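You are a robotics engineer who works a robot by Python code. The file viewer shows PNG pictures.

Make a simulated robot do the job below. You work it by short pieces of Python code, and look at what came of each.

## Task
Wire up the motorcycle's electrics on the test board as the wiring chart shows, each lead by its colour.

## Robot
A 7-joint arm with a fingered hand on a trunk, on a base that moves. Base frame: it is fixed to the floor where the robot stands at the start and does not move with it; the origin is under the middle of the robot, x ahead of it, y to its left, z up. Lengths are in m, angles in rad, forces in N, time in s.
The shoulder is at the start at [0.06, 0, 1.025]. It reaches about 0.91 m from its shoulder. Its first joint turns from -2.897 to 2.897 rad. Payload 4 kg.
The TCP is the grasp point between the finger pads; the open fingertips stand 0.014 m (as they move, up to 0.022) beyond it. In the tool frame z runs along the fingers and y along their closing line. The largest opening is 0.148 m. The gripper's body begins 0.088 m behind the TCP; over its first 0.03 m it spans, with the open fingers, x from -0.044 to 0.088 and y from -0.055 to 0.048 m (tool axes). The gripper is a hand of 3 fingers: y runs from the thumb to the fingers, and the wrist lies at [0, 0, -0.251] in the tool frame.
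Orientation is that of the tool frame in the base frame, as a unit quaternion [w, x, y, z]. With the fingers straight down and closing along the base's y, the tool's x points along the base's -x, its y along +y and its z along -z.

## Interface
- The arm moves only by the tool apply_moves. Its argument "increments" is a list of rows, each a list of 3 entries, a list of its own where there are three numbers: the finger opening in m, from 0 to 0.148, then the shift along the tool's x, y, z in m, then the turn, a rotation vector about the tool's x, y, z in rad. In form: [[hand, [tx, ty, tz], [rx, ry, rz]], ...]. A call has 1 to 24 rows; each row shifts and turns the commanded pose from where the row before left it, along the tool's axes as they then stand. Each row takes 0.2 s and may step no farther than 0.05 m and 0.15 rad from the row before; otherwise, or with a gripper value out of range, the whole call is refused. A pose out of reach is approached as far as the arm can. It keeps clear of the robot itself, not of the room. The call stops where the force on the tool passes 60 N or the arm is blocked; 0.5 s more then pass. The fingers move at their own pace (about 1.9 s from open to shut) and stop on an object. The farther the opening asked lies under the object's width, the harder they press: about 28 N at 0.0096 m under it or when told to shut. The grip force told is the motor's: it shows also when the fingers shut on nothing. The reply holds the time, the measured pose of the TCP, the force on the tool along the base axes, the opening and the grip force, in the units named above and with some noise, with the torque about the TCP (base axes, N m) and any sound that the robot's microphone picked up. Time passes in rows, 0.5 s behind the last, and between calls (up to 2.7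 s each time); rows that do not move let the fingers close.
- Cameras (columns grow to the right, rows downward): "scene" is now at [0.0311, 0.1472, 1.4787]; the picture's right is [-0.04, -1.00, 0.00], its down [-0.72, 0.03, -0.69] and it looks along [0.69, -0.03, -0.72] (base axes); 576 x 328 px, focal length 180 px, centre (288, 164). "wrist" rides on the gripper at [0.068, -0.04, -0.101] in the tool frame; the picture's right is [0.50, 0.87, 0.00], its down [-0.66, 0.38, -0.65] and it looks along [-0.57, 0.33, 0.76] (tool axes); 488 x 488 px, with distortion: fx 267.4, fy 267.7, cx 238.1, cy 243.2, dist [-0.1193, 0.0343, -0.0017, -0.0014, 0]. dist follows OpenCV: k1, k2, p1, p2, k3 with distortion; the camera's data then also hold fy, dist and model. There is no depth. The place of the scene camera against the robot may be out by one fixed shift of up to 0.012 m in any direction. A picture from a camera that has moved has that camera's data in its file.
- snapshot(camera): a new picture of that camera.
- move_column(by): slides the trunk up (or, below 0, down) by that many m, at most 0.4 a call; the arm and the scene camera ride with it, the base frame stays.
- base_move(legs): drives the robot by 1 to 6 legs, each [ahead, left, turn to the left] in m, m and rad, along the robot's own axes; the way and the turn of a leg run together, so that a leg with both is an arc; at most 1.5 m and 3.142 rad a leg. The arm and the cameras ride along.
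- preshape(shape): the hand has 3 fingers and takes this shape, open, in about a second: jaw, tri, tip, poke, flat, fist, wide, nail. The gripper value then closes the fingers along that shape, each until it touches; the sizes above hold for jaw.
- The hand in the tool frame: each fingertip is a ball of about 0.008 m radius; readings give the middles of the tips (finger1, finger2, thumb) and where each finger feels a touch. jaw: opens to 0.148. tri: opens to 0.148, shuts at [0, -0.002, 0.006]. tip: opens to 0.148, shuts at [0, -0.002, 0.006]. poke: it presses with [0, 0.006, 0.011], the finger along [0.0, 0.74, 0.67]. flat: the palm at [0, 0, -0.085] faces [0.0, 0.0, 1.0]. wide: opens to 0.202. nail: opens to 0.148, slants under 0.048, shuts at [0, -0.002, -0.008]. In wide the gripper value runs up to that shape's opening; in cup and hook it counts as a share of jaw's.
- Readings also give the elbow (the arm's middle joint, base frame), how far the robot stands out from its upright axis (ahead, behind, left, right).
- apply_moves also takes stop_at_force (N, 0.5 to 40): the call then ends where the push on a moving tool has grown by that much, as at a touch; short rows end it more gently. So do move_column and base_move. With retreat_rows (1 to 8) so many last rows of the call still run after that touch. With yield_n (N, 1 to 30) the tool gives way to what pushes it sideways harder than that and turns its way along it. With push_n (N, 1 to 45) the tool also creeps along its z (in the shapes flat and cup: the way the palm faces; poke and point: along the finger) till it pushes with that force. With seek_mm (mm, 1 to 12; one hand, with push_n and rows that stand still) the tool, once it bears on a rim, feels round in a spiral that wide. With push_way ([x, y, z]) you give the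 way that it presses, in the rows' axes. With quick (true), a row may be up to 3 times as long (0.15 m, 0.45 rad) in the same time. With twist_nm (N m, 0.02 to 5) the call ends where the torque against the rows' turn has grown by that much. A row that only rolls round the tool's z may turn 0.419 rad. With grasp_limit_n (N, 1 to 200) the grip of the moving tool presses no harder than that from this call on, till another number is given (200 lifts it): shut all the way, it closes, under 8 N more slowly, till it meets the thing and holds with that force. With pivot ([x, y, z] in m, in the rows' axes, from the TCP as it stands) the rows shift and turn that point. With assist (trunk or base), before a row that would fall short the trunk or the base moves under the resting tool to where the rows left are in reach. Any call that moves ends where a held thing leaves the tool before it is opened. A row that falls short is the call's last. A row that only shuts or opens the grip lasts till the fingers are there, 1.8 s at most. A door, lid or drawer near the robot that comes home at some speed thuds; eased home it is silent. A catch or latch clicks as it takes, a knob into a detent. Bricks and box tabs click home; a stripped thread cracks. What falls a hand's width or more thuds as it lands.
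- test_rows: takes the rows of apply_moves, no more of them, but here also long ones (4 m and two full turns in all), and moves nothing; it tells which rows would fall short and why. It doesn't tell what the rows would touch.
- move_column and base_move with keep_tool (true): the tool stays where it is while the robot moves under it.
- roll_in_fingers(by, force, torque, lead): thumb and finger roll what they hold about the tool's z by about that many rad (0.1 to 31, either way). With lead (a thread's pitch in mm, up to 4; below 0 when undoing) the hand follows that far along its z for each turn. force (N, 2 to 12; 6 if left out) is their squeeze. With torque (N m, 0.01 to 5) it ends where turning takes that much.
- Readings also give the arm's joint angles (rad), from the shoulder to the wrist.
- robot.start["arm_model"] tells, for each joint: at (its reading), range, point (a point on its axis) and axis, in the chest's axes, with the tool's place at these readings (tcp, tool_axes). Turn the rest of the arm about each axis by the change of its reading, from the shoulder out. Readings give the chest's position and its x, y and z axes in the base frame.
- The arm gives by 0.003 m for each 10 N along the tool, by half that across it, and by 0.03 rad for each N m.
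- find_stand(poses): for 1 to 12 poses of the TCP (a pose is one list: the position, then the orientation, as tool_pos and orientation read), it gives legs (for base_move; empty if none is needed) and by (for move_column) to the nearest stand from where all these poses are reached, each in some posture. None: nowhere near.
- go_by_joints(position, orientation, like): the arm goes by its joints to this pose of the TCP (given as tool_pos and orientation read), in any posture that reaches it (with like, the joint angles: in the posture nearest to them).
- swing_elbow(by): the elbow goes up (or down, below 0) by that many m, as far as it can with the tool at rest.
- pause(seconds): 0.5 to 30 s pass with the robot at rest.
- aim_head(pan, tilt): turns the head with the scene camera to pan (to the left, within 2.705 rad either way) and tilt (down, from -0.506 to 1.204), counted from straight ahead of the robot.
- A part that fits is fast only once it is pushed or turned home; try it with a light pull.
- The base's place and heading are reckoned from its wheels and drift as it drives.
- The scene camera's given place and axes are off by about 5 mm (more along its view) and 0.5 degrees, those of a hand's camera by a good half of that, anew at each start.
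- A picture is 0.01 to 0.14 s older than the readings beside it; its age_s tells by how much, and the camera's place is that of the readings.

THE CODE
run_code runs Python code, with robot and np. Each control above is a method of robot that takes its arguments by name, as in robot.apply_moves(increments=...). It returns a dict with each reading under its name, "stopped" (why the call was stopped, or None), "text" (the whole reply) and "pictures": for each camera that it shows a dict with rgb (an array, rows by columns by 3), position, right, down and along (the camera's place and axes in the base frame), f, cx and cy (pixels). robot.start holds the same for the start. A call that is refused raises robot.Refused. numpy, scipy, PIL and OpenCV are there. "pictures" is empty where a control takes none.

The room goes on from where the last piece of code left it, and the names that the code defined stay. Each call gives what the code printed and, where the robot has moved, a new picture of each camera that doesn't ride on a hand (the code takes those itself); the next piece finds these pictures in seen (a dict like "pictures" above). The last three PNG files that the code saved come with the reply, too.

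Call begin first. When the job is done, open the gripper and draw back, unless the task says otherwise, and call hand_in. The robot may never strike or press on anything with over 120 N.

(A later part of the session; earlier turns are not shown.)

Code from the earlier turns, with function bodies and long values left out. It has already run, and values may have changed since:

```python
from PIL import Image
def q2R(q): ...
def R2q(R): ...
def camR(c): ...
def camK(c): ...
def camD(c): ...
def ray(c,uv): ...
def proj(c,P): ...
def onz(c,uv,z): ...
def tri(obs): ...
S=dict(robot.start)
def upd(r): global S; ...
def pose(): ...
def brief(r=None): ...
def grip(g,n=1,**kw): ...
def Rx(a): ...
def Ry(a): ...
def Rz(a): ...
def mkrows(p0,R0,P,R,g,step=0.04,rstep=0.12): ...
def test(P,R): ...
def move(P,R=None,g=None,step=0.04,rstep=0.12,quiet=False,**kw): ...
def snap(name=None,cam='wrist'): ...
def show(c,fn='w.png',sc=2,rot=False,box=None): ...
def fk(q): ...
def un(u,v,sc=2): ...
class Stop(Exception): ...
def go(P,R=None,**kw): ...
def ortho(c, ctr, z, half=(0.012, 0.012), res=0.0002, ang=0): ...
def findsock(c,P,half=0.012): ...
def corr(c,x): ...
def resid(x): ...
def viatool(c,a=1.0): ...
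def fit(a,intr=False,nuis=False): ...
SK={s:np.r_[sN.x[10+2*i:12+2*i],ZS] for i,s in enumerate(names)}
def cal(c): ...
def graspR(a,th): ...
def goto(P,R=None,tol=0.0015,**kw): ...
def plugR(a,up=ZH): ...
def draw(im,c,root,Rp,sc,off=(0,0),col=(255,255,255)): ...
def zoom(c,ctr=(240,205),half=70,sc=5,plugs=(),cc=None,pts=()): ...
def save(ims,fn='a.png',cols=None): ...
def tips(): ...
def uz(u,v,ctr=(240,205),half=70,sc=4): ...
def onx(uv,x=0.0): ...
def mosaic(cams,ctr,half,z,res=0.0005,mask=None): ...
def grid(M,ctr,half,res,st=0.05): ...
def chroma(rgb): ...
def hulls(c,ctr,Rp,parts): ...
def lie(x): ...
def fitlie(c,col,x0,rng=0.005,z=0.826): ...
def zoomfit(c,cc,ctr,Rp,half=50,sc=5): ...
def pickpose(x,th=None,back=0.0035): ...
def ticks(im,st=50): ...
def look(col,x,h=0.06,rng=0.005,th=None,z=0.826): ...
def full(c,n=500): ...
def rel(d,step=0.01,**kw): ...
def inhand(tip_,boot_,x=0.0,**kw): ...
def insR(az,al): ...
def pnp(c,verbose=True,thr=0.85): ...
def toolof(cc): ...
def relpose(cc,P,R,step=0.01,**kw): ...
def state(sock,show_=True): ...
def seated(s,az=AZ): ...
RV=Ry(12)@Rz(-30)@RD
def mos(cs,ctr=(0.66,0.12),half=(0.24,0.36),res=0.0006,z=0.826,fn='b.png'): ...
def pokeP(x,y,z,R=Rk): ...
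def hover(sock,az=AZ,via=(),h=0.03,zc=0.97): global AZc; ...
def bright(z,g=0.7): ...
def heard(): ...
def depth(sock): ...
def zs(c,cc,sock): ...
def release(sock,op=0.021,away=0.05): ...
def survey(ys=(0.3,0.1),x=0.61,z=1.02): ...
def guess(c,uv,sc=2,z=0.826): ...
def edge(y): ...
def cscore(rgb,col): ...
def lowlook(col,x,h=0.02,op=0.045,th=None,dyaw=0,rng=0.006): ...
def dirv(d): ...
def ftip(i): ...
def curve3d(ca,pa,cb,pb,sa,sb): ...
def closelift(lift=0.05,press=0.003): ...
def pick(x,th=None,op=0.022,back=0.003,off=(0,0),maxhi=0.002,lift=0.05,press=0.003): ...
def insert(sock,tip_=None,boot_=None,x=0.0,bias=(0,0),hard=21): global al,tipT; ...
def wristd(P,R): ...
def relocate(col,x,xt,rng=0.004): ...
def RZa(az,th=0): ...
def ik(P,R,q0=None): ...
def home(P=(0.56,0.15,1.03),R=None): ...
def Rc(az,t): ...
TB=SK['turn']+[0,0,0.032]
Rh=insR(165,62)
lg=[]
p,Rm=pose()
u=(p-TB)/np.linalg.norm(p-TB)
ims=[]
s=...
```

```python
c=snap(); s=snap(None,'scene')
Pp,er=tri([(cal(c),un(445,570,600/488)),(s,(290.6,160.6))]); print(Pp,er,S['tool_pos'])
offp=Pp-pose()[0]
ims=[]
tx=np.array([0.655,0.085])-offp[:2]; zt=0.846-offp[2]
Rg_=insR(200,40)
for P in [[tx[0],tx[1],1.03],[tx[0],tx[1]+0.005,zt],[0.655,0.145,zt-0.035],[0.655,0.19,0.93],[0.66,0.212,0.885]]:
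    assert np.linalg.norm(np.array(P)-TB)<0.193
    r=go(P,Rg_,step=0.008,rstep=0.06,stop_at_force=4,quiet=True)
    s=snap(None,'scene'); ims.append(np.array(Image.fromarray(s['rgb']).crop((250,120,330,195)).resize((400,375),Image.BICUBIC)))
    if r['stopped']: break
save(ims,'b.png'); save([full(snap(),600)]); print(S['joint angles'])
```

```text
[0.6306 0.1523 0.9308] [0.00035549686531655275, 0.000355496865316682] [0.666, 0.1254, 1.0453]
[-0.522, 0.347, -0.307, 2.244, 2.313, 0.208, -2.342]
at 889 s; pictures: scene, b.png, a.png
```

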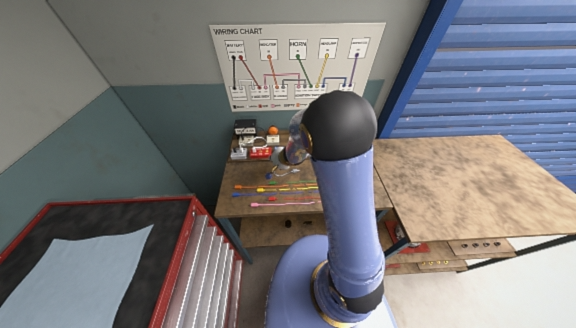

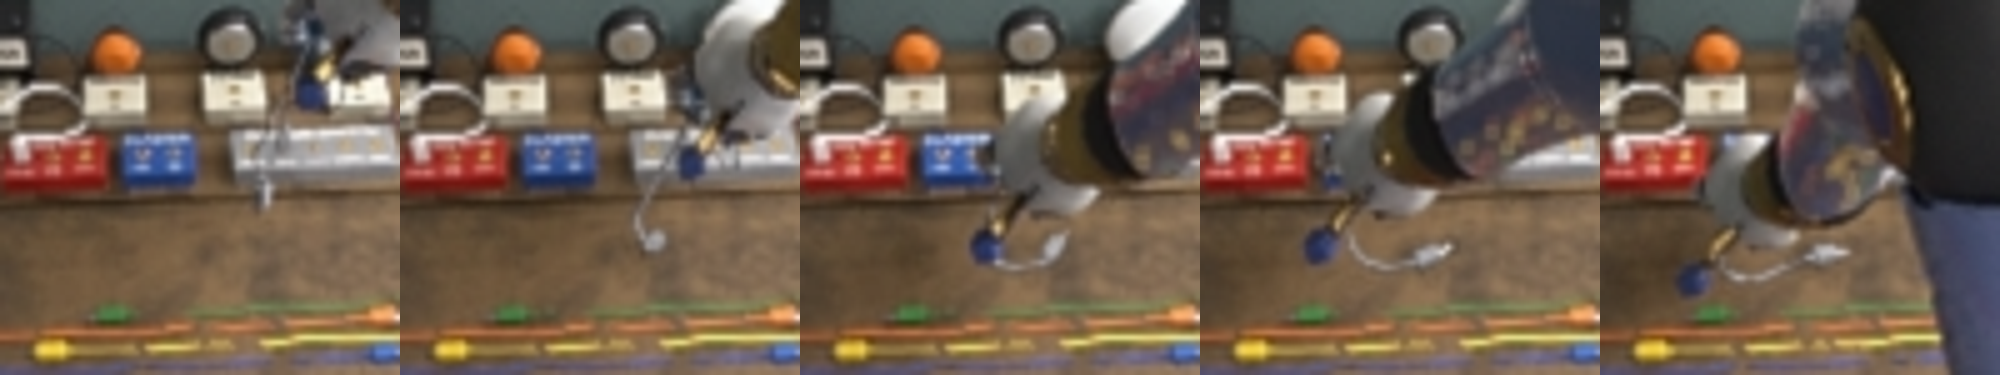

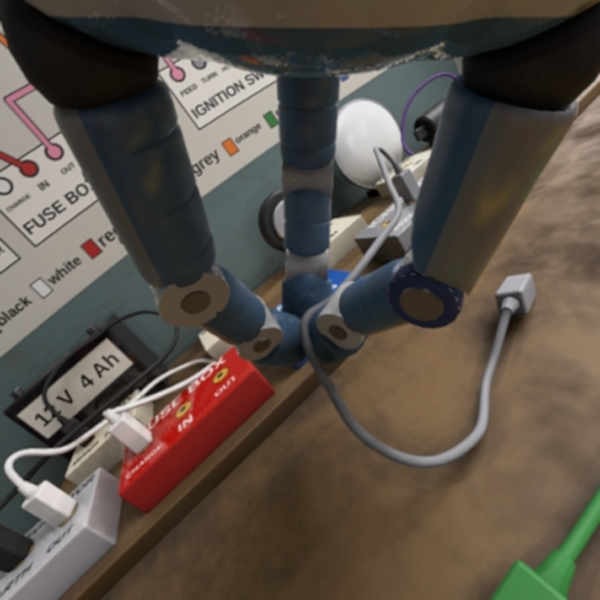

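```python
p,Rm=pose()
go(p+[0,-0.006,-0.012],insR(200,25),step=0.005,rstep=0.06,quiet=True); grip(0.03); c1=snap()
grip(0.06); c2=snap()
rel([-0.012,0,0.012],0.005); rel([0,0,0.03],0.008); c3=snap(); tips()
save([full(c,500) for c in (c1,c2,c3)]); print(S['joint angles'])
```

```text
w 0.0595 ff 0.0 tips [[0.0332, 0.0188, 0.0067], [-0.0331, 0.0192, 0.0064], [0.0003, -0.0382, 0.0056]] touch None F [0.5, 0.8, -0.6]
[0.574, 0.457, 0.997, 2.042, 2.358, -0.504, -2.58]
at 895 s; pictures: scene, a.png
```

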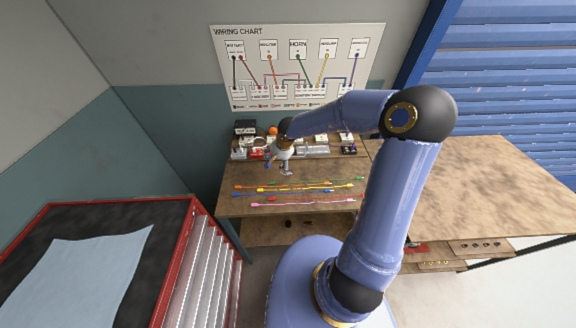

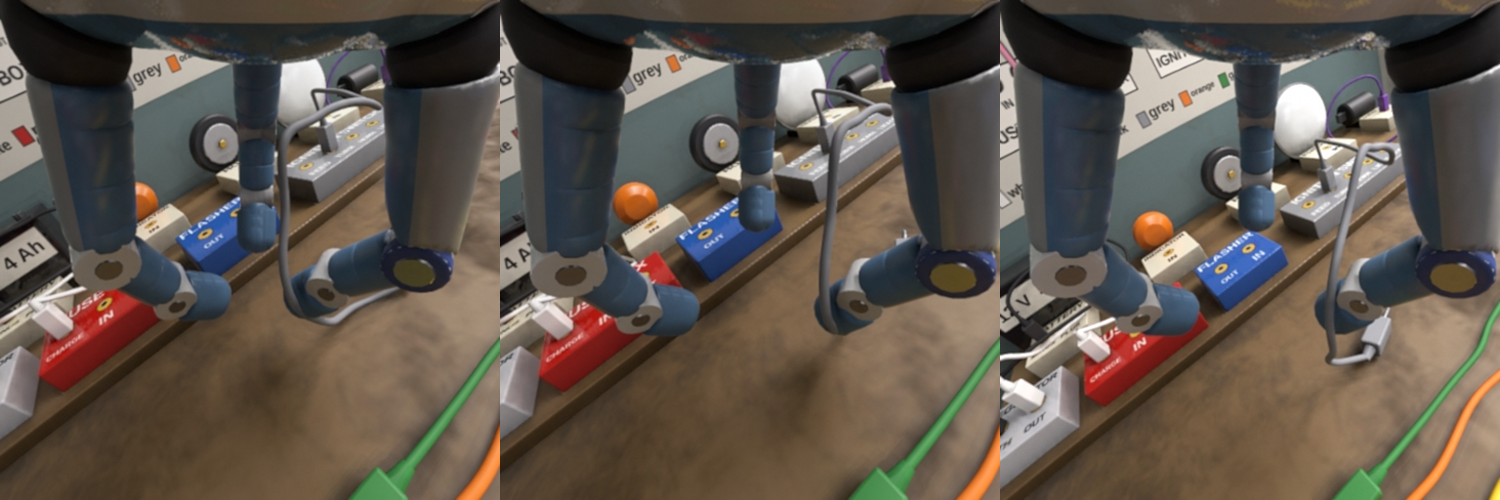

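```python
T0=ftip(2); print(T0)
ims=[]
for g,t,d in [(0.09,18,[0.004,-0.003,-0.003]),(0.12,10,[0.006,-0.006,-0.003]),(0.148,4,[0.008,-0.008,0])]:
    R=insR(200,t); f=np.array([0,-(g/2+0.008),0.006])
    move(T0+d-R@f,R,g=g,step=0.006,rstep=0.05,quiet=True); ims.append(full(snap(),400))
print([ftip(i) for i in range(3)],S['joint angles'])
rel([0,0,0.04],0.008); ims.append(full(snap(),400))
save(ims)
```

```text
[0.6189 0.1938 0.8932]
[array([0.7185, 0.2957, 0.9023]), array([0.7683, 0.1625, 0.9037]), array([0.6288, 0.1866, 0.895 ])] [0.335, 0.885, 1.035, 1.407, 2.34, -1.218, -2.735]
at 901 s; pictures: scene, a.png
```

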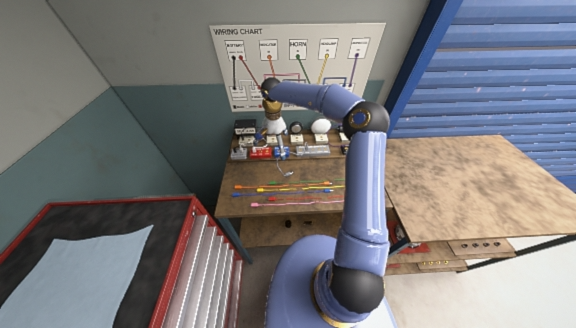

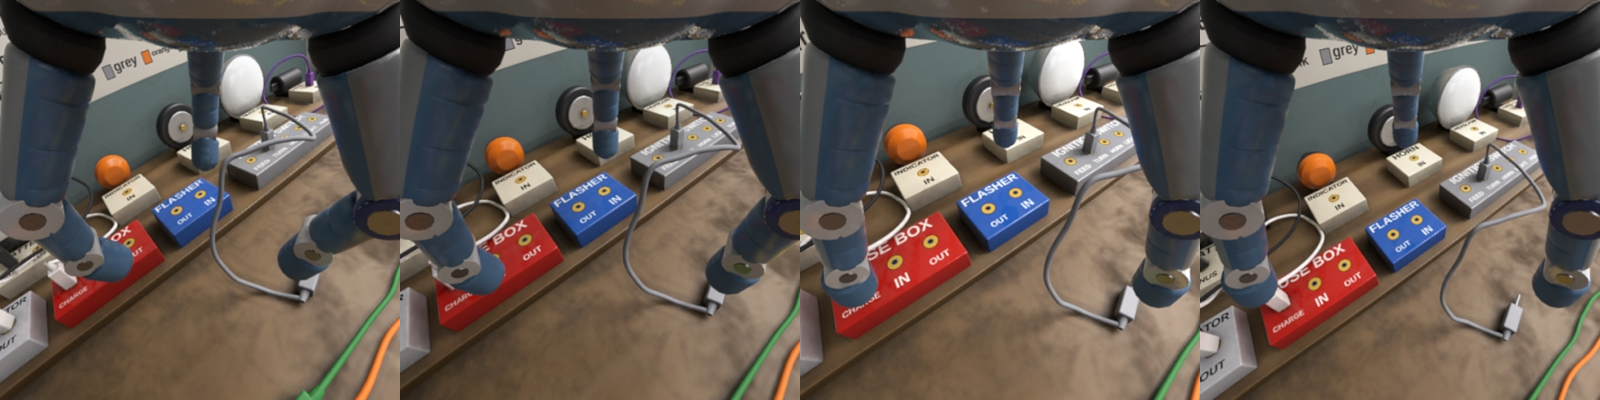

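```python
rel([-0.05,-0.02,0.12],0.03)
home((0.60,0.15,1.05),RV)
cs=survey((0.15,),x=0.62,z=1.02); save([full(cs[0],976)])
```

```text
home [-0.16  0.39  0.    1.37  0.03  1.59 -0.89] [-0.152, 0.389, 0.012, 1.375, 0.031, 1.585, -0.887] None
at 910 s; pictures: scene, a.png
```

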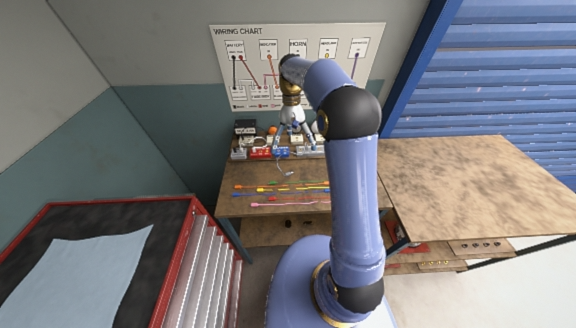

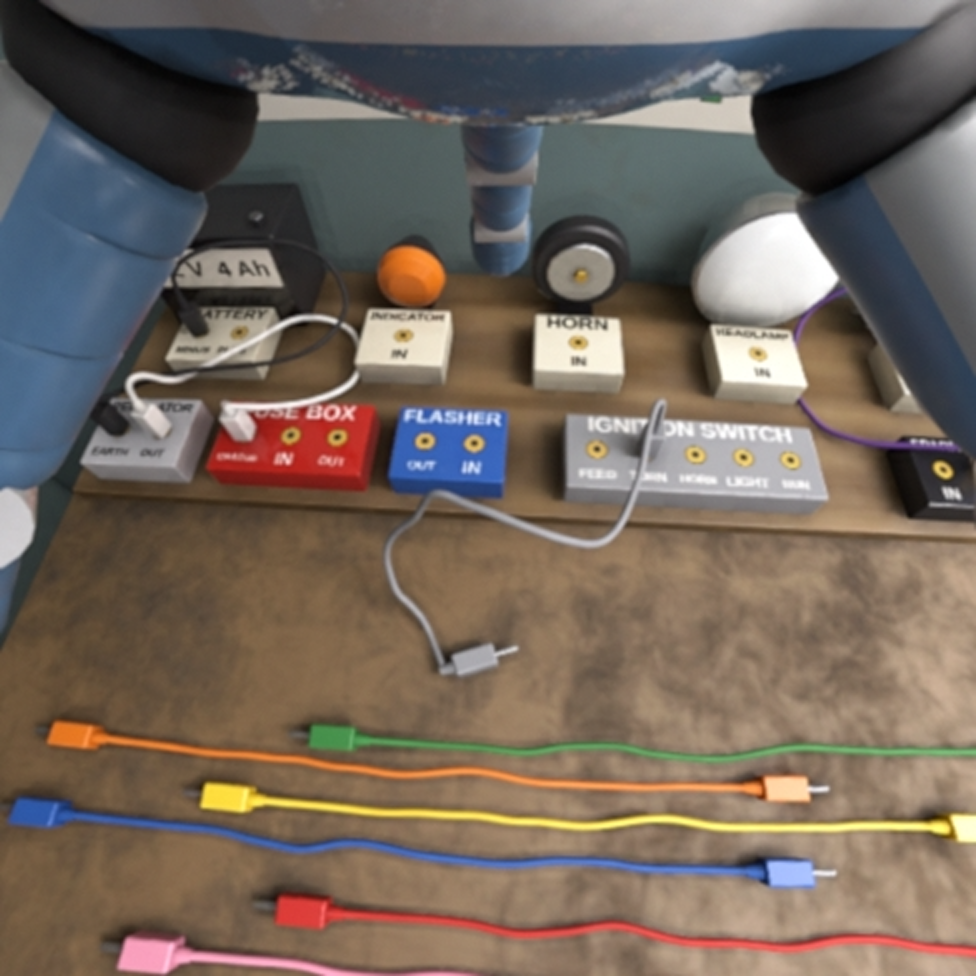

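```python
c=cs[0]; x,q=fitlie(c,'grey',guess(c,(474,660))+[np.radians(-72)]); print(x,np.degrees(x[2]),q)
go([0.60,0.15,1.02],RZa(170,0),g=0.1,quiet=True)
xt=[0.618,0.158,np.radians(-128)]
ims=relocate('grey',x,xt); print(S['joint angles'])
for az,th in [(100,15),(170,0),(-128,15)]:
    go([0.60,0.16,1.0],RZa(az,th),quiet=True)
print(S['joint angles'])
x,q,c=look('grey',xt,h=0.075,rng=0.008); ims.append(full(c,500)); ims.append(zoomfit(c,cal(c),*lie(x),half=50)); save(ims[1:])
```

```text
[np.float64(0.6252307056888565), np.float64(0.16404745427150152), np.float64(-1.294113235288712)] -74.14722659406367 0.9175708000458683
fit [np.float64(0.626583450956173), np.float64(0.16392812391526657), np.float64(-1.2654209145054929)] -72.50327770874972 0.8297765385455668
down: off [-0.0005  0.0015  0.0019] touch None True
w 0.0 ff 11.5 tips [[0.0059, 0.0038, 0.0078], [-0.0059, 0.0032, 0.008], [-0.0001, -0.0073, 0.0082]] touch None F [-0.3, 0.4, -0.6]
Traceback (most recent call last):
  File "code105", line 5, in <module>
    ims=relocate('grey',x,xt); print(S['joint angles'])
  File "code88", line 8, in relocate
    c1,c2=pick(xr,back=0.002,lift=0.025)
          ~~~~^^^^^^^^^^^^^^^^^^^^^^^^^^
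  File "code77", line 21, in pick
    return c1,closelift(lift,press)
              ~~~~~~~~~^^^^^^^^^^^^
  File "code77", line 7, in closelift
    tips(); save([zoom(snap(),sc=4)]); raise Stop('not all fingers touch')
                                       ^^^^^^^^^^^^^^^^^^^^^^^^^^^^^^^^^^^
Stop: not all fingers touch
at 928 s; pictures: scene, a.png
```

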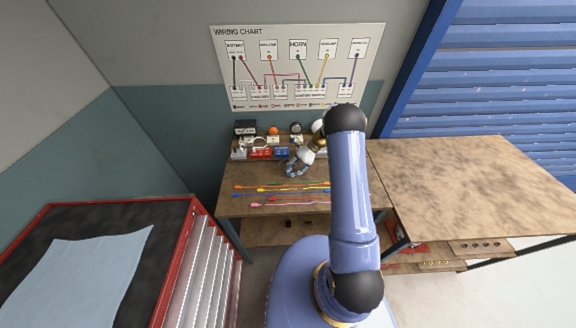

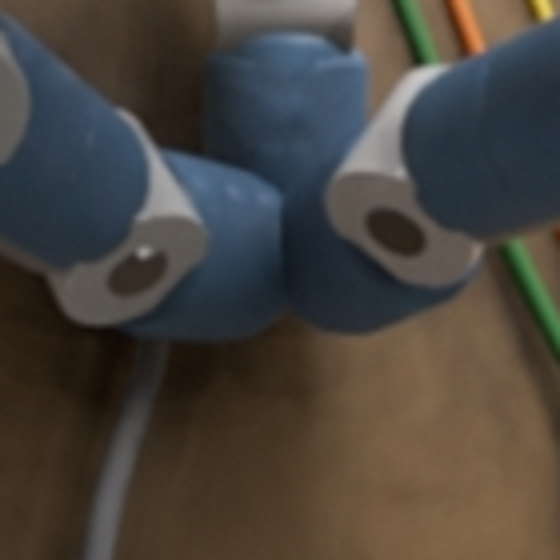

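```python
print(S['text'])
rel([0,0,0.012],0.004); grip(0.06); c1=snap()
rel([0,0,0.04],0.01); grip(0.1); c2=snap()
save([full(c1,700),full(c2,700)])
```

```text
time: 927.9
tool_pos: [0.6278, 0.1618, 0.8382]
orientation: [-0.377, 0.914, 0.138, -0.059]
force: [-0.3, 0.4, -0.6]
mean force: [0.41, -0.02, 0.6]
moment: [0.01, 0.01, 0.01]
gripper_width: 0.0
finger_force: 11.5
shape: jaw
fingertips: [[0.0059, 0.0038, 0.0078], [-0.0059, 0.0032, 0.008], [-0.0001, -0.0073, 0.0082]]
joint angles: [0.024, 0.822, -0.183, 1.587, 0.841, 1.323, 0.623]
elbow: [0.4401, 0.0588, 1.228]
joints allow a turn about the tool's z of: [2.443, -4.887]
trunk travel left (down, up): [-0.46, 0.13]
robot x, y, heading: [0.1125, 0.0702, -0.003]
stands out: [0.629, 0.35, 0.327, 0.298]
chest position: [0.1118, 0.071, 1.0246]
chest axes: [[1.0, -0.0006, -0.0001], [0.0006, 1.0, 0.0], [0.0001, 0.0, 1.0]]
head pan, tilt: [-0.101, 0.852]
at 935 s; pictures: scene, a.png
```

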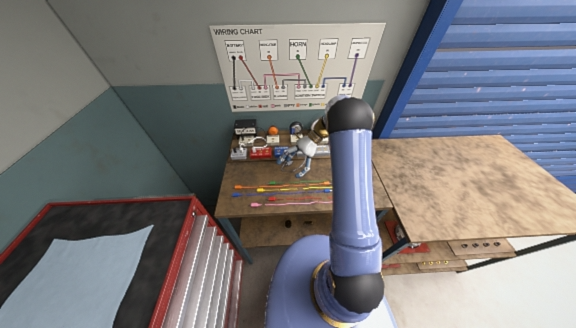

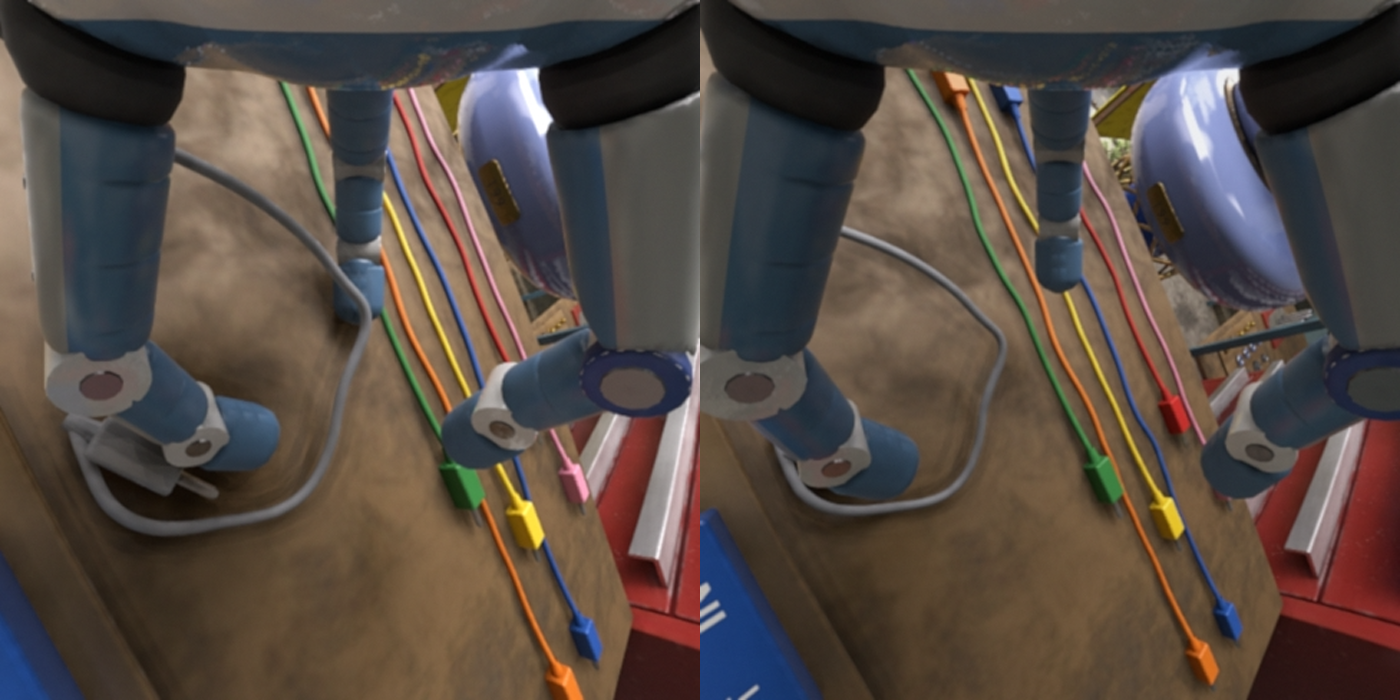

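```python
rel([-0.02,0,0.08],0.02)
go([0.60,0.15,1.02],RZa(180,0),quiet=True)
cs=survey((0.15,),x=0.64,z=1.0); save([full(cs[0],976)])
```

```text
at 945 s; pictures: scene, a.png
```

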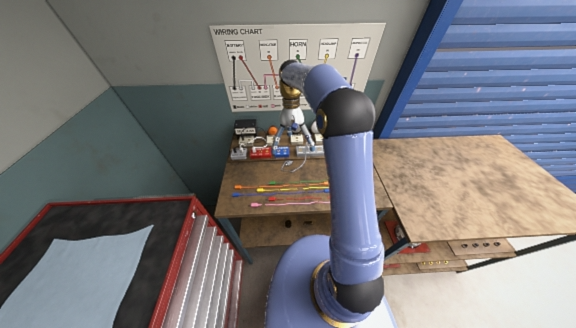

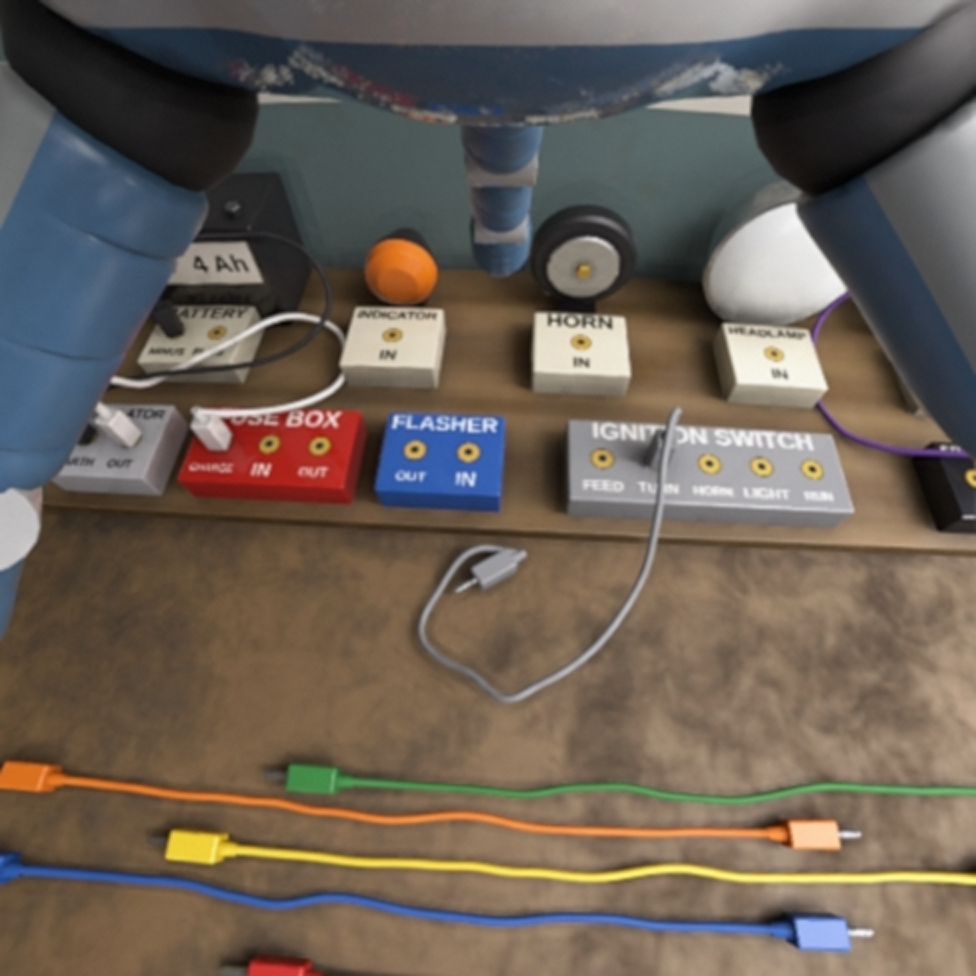

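```python
c=cs[0]; x,q=fitlie(c,'grey',guess(c,(496,568))+[np.radians(125)]); print(x,np.degrees(x[2]),q,edge(x[1])-x[0])
xr=[x[0],x[1],x[2]+np.pi]; P,R=pickpose(xr)
goto(P+[0,0,0.07],R,g=0.1,tol=0.004); c=snap(); x,q=fitlie(c,'grey',x,0.003); print(x,np.degrees(x[2]),q); i0=full(c,560)
xr=[x[0],x[1],x[2]+np.pi]; P,R=pickpose(xr); grip(0.04); goto(P+[0,0,0.024],R,step=0.012,tol=0.003)
c=snap(); x2,q=fitlie(c,'grey',x,0.003); print(x2,np.degrees(x2[2]),q)
save([i0,zoomfit(c,cal(c),*lie(x2),half=56),full(c,560)])
```

```text
[np.float64(0.6928629721556875), np.float64(0.1521436785218293), np.float64(2.1266316602145925)] 121.8470187091955 0.9060571587538436 0.021967861773543818
[np.float64(0.6921878599060416), np.float64(0.15145163769916886), np.float64(2.1208622939877566)] 121.51645837393248 0.929953934974904
[np.float64(0.6920837980893293), np.float64(0.15112112822503498), np.float64(2.1210021711071936)] 121.52447274252667 0.8397637541195823
at 950 s; pictures: scene, a.png
```

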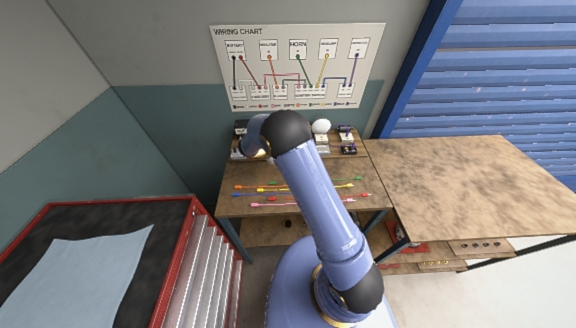

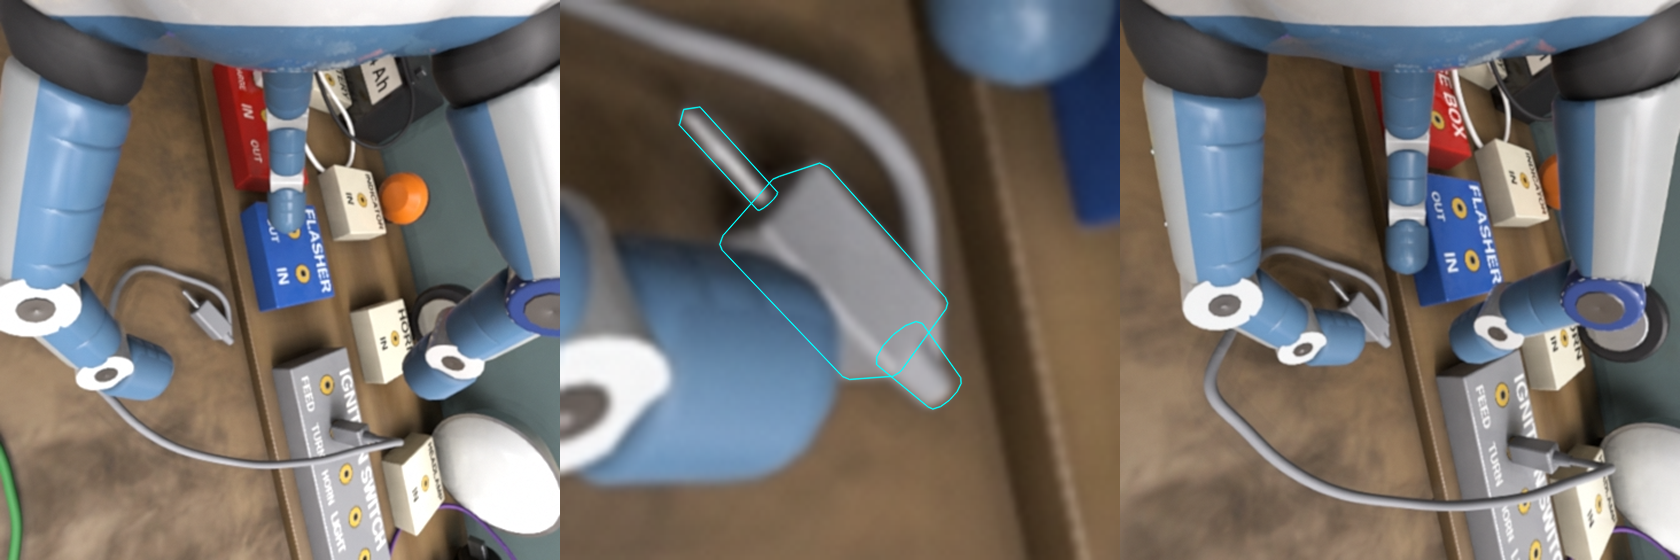

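```python
x=x2; xr=[x[0],x[1],x[2]+np.pi]; P,R=pickpose(xr,45,0.002)
grip(0.014,grasp_limit_n=12); grip(0.014,3)
goto(P+[0,0,0.016],R,step=0.01)
r=move(P+[0,0,-0.004],R,step=0.0015,stop_at_force=3); print(pose()[0]-P); tips(); c1=snap()
save([bright(zoom(c1,sc=4)),full(c1,560)])
```

```text
move [0.6904 0.1539 0.8364] err 0.0038 0.005 F [0.8, 1.1, 2.0] w 0.0149 0.0 stop stopped in row 13: the force on the tool changed by as much as was asked; the commanded pose now lies on the row's line, as far along as the tool got
[-0.0003 -0.0012 -0.0004]
w 0.0149 ff 0.0 tips [[0.0137, 0.0082, 0.0059], [-0.0127, 0.0075, 0.0057], [0.0, -0.0155, 0.0062]] touch [[0.0062, 0.0075, 0.0057], [-0.0062, 0.0072, 0.006], None] F [0.8, 1.1, 2.0]
at 957 s; pictures: scene, a.png
```

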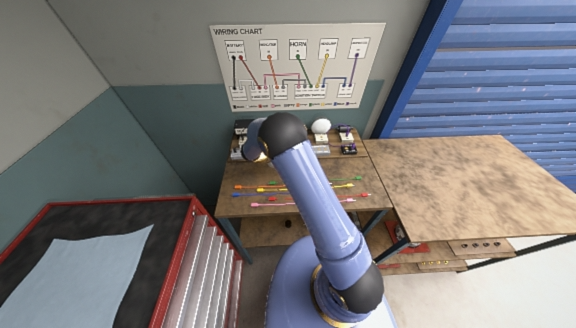

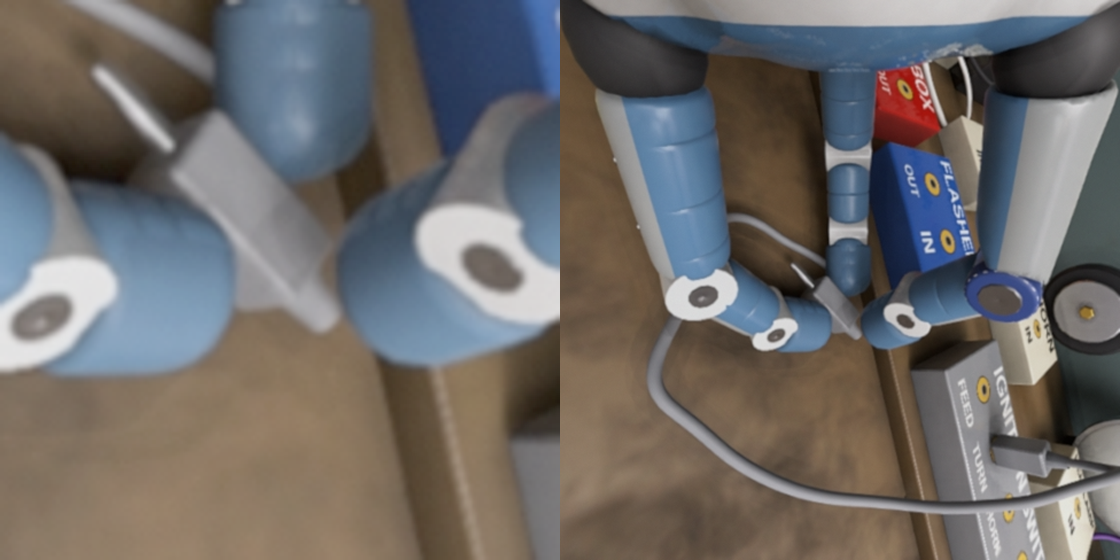

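```python
c2=closelift(0.06,0.002); ims=[full(c2,450)]
xt=[0.635,0.352,np.radians(112)]; Pt,Rt=pickpose([xt[0],xt[1],xt[2]+np.pi],45,0.002)
r=go([0.64,0.28,0.91],Rt,step=0.012,quiet=True); ims.append(full(snap(),450))
r=go(Pt+[-0.004,0.012,0.05],Rt,step=0.006,stop_at_force=3); tips(); ims.append(full(snap(),450))
save(ims)
```

```text
w 0.0095 ff 12.1 tips [[0.0109, 0.0032, 0.0053], [-0.0112, 0.0007, 0.0052], [-0.0001, -0.0049, 0.0023]] touch [[0.0066, 0.003, 0.0049], [-0.0065, 0.0027, 0.0047], [-0.0012, -0.0013, 0.0061]] F [0.0, -0.8, -0.4]
move [0.6298 0.367  0.8904] err 0.0018 0.003 F [0.2, 0.3, -0.7] w 0.0092 12.8 stop None
w 0.0092 ff 12.8 tips [[0.0109, 0.0032, 0.0053], [-0.0111, 0.0015, 0.0043], [-0.0001, -0.0049, 0.0023]] touch [[0.0057, 0.0026, 0.0053], [-0.0057, 0.0014, 0.005], [-0.0001, 0.0006, 0.0059]] F [0.2, 0.3, -0.7]
at 969 s; pictures: scene, a.png
```

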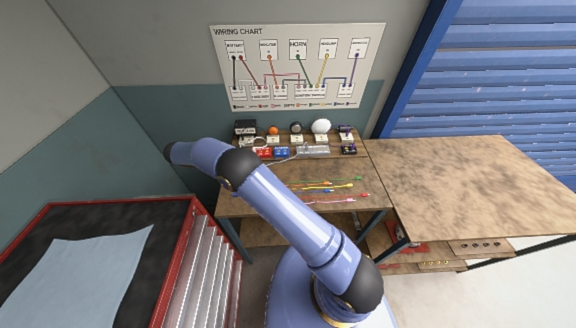

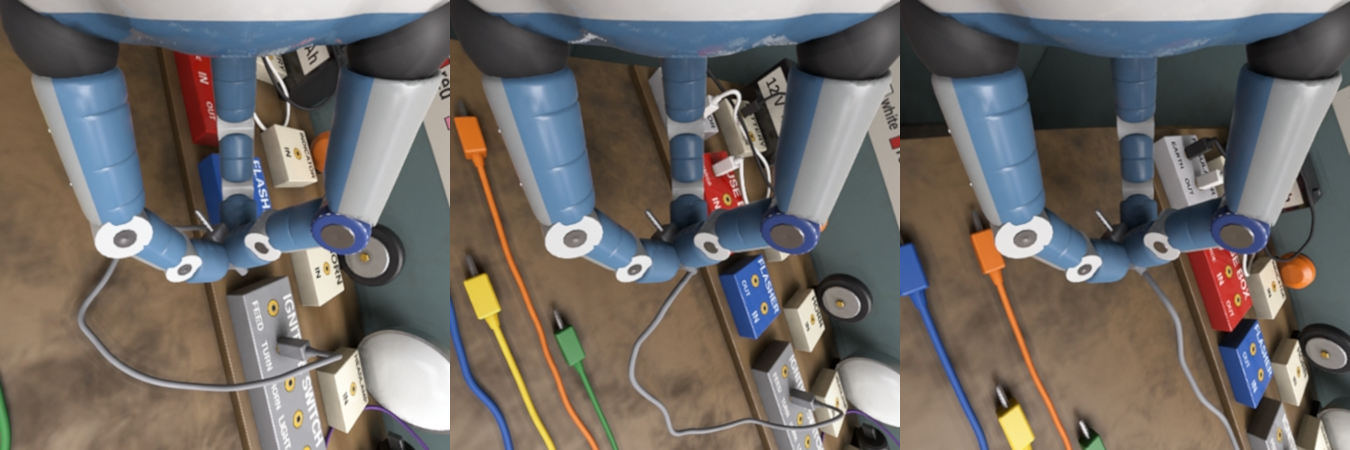

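```python
xt=[0.636,0.358,np.radians(108)]; Pt,Rt=pickpose([xt[0],xt[1],xt[2]+np.pi],47,0.002)
goto(Pt+[0,0,0.018],Rt,step=0.008)
rel([0,0,-0.022],0.002,stop_at_force=2.5); print('set down',pose()[0]-Pt)
grip(0.024); rel([0,0,0.03],0.006); rel([0,-0.02,0.07],0.02); grip(0.1)
go([0.61,0.32,1.0],RZa(-100,5),quiet=True); go([0.61,0.32,1.0],RZa(170,5),quiet=True); print(S['joint angles'])
x,q,c=look('grey',xt,h=0.07,rng=0.008); i0=full(c,560)
x,q,c=lowlook('grey',x,h=0.024,op=0.045,rng=0.004); i1=zoomfit(c,cal(c),*lie(x),half=56); save([i0,i1])
assert q>0.55
c1,c2=pick(x); save([i0,i1,bright(zoom(c1,sc=4)),bright(zoom(c2,sc=4))],cols=2)
```

```text
set down [-0.0007 -0.0008 -0.0047]
[-0.546, 0.527, -0.089, 1.311, 0.105, 1.379, 0.621]
fit grey [0.6358 0.3504] yaw 119.1 q -1.00
fit grey [0.6929 0.3536] yaw 182.2 q 1.00 None [0.1, -0.01, -0.06]
Traceback (most recent call last):
  File "code111", line 10, in <module>
    c1,c2=pick(x); save([i0,i1,bright(zoom(c1,sc=4)),bright(zoom(c2,sc=4))],cols=2)
          ~~~~^^^
  File "code77", line 13, in pick
    goto(P+[0,0,0.016],R,step=0.015)
    ~~~~^^^^^^^^^^^^^^^^^^^^^^^^^^^^
  File "code21", line 13, in goto
    go(P,R,**kw)
    ~~^^^^^^^^^^
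  File "code11", line 6, in go
    if not t.startswith('every row'): raise Stop(t)
                                      ^^^^^^^^^^^^^
Stop: would fall short: row 3, 4, 5 (row 3: the arm is stretched; short by 0.011 m and 0.175 rad; no clear posture reaches the last pose from here; it does with the base 0.2 m ahead and 0.0 to the left; with assist the robot looks for a place from which the rows are in reach)
fingertips at the last pose, as now bent (base frame): [[0.7, 0.371, 0.846], [0.701, 0.339, 0.846], [0.681, 0.355, 0.865]]
at 993 s; pictures: scene, a.png
```

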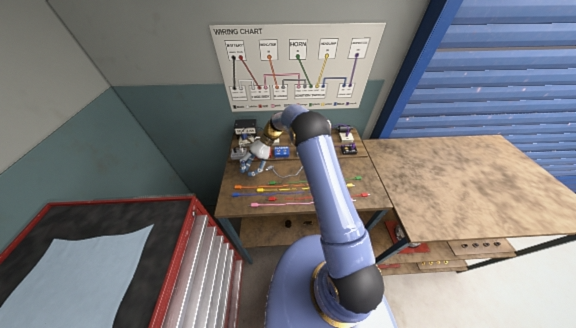

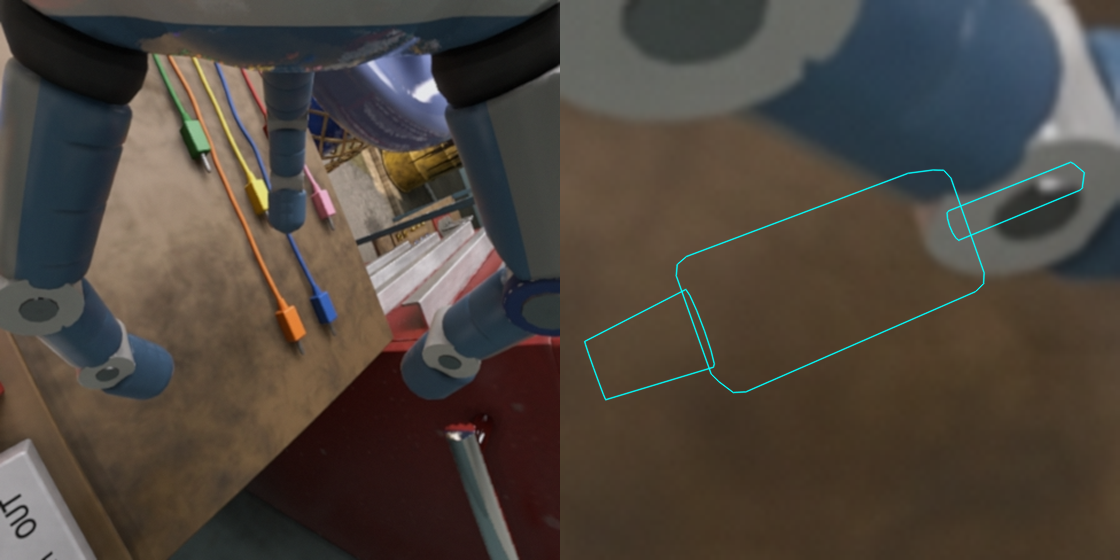

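```python
_fl=fitlie
def fitlie(c,col,x0,rng=0.005,z=0.826):
    x,q=_fl(c,col,x0,rng,z)
    if np.hypot(x[0]-x0[0],x[1]-x0[1])>rng*1.5+0.008 or abs(x[2]-x0[2])>0.7: q=-1
    return x,q
rel([-0.01,0,0.10],0.02)
go([0.60,0.25,1.02],RZa(180,0),quiet=True)
cs=survey((0.2,),x=0.62,z=1.0); save([full(cs[0],976)])
```

```text
at 1002 s; pictures: scene, a.png
```

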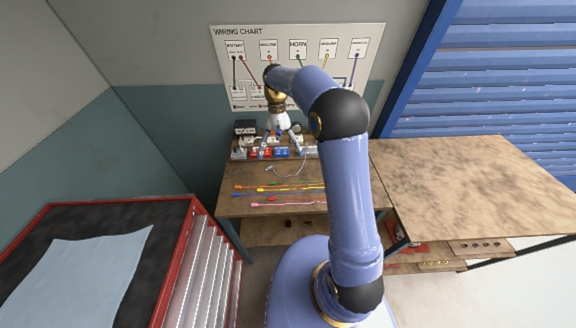

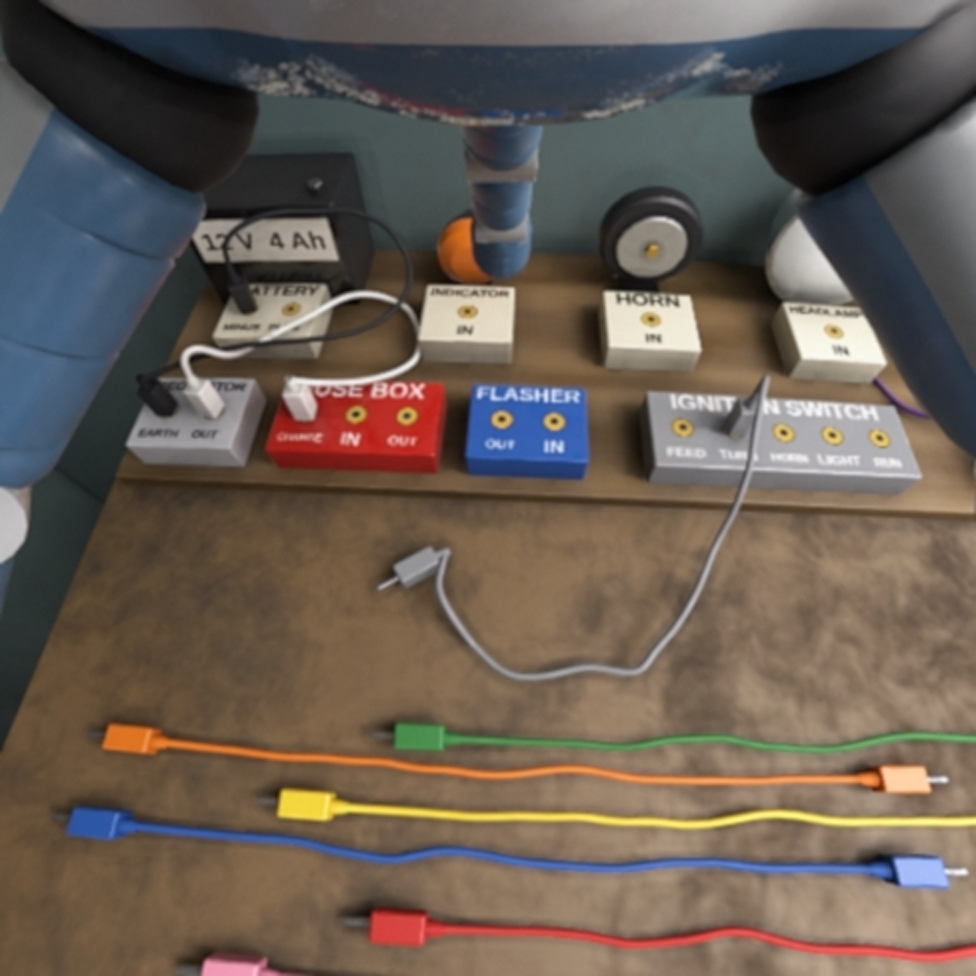

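```python
c=cs[0]; x,q=fitlie(c,'grey',guess(c,(417,566))+[np.radians(122)]); print(x,np.degrees(x[2]),q)
xr=[x[0],x[1],x[2]+np.pi]; P,R=pickpose(xr)
goto(P+[0,0,0.07],R,g=0.1,tol=0.004); c=snap(); x,q=fitlie(c,'grey',x,0.003); print(x,np.degrees(x[2]),q); assert q>0.6
xr=[x[0],x[1],x[2]+np.pi]
c1,c2=pick(xr,op=0.017,back=0.003,lift=0.022)
xt=[0.646,0.258,np.radians(80)]; Pt,Rt=pickpose([xt[0],xt[1],xt[2]+np.pi],46,0.003)
goto(Pt+[0,0,0.015],Rt,step=0.008,rstep=0.08)
rel([0,0,-0.019],0.002,stop_at_force=2.5); print('set down',pose()[0]-Pt); c3=snap()
grip(0.024); rel([0,0,0.03],0.006); grip(0.1); rel([0,0,0.03],0.01); upd(robot.pause(seconds=1)); c4=snap()
x,q=fitlie(c4,'grey',xt,0.008); print(x,np.degrees(x[2]),q)
save([full(c,500) for c in (c1,c3,c4)])
```

```text
[np.float64(0.6721359953342102), np.float64(0.24594344233089566), np.float64(2.0839313170627114)] 119.40046926283236 0.872615152476518
[np.float64(0.6723669637628876), np.float64(0.24455726960234397), np.float64(2.0952347318772127)] 120.04810722578894 0.8848455149233495
down: off [ 0.0014  0.0021 -0.0028] touch [[0.0111, 0.0114, 0.0129], [-0.0099, 0.0112, 0.0145], None] False
w 0.0137 ff 12.2 tips [[0.0111, 0.0025, 0.0041], [-0.0102, 0.0039, 0.0036], [-0.0007, -0.0064, 0.0028]] touch [[0.0061, 0.0031, 0.0036], [-0.0061, 0.0036, 0.0045], [-0.0001, -0.0026, 0.0063]] F [-0.4, 0.2, 0.7]
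set down [ 0.0006  0.0001 -0.0046]
[np.float64(0.6466731332376588), np.float64(0.2563295839134604), np.float64(1.411444940692764)] 80.86983811678816 0.83207919428882
at 1028 s; pictures: scene, a.png
```

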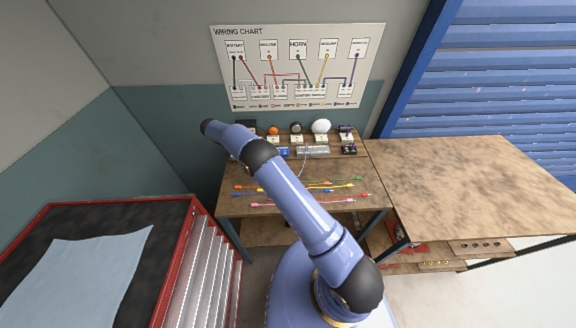

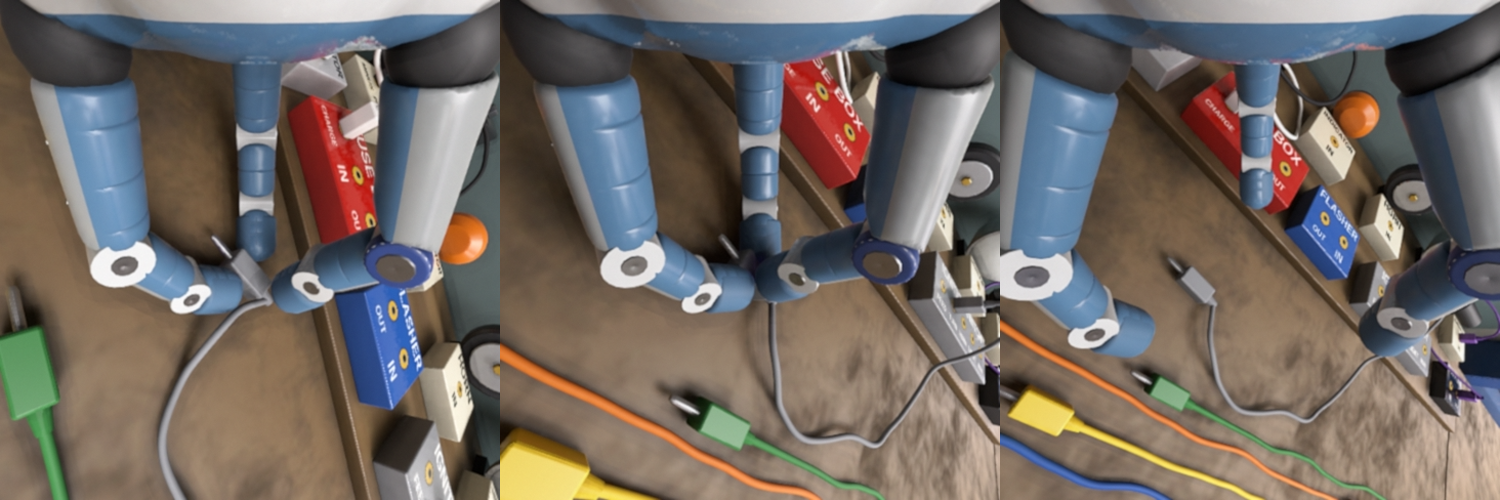

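```python
xt=x
rel([-0.02,0,0.06],0.02)
go([0.61,0.26,1.0],RZa(-110,5),quiet=True); go([0.61,0.26,1.0],RZa(160,5),quiet=True)
x,q,c=look('grey',xt,h=0.07,rng=0.004); assert q>0.6
x,q,c=lowlook('grey',x,h=0.022,op=0.045,rng=0.004); i1=zoomfit(c,cal(c),*lie(x),half=56); save([i1]); assert q>0.55
c1,c2=pick(x); save([i1,bright(zoom(c1,sc=4)),bright(zoom(c2,sc=4))],'b.png')
c=hover('flin',az=112,via=[([0.67,0.22,0.93],RZa(100,5))],zc=0.93,h=0.016); print(S['joint angles'])
```

```text
fit grey [0.6462 0.2581] yaw 80.5 q 0.64
fit grey [0.646  0.2591] yaw 80.4 q 0.63 None [0.27, 0.28, -0.18]
down: off [ 0.0002 -0.0003 -0.0014] touch [None, [-0.0125, 0.0119, 0.0152], None] True
w 0.0105 ff 11.9 tips [[0.0109, 0.0036, 0.0053], [-0.0109, 0.0029, 0.0053], [0.0, -0.006, 0.0016]] touch [[0.0065, 0.0028, 0.0047], [-0.0061, 0.0034, 0.0055], [-0.001, -0.0019, 0.0068]] F [-0.6, 0.3, -0.9]
w 0.0093 ff 12.1 tips [[0.0109, 0.0036, 0.0053], [-0.0109, 0.0029, 0.0053], [0.0003, -0.0045, 0.0021]] touch [[0.0058, 0.0035, 0.0046], [-0.0057, 0.0033, 0.0048], [0.0, -0.0011, 0.0061]] F [-0.3, -1.4, 0.7]
[-0.77, 0.908, -0.602, 1.248, -0.206, 1.086, 1.653]
at 1059 s; pictures: scene, b.png, a.png
```

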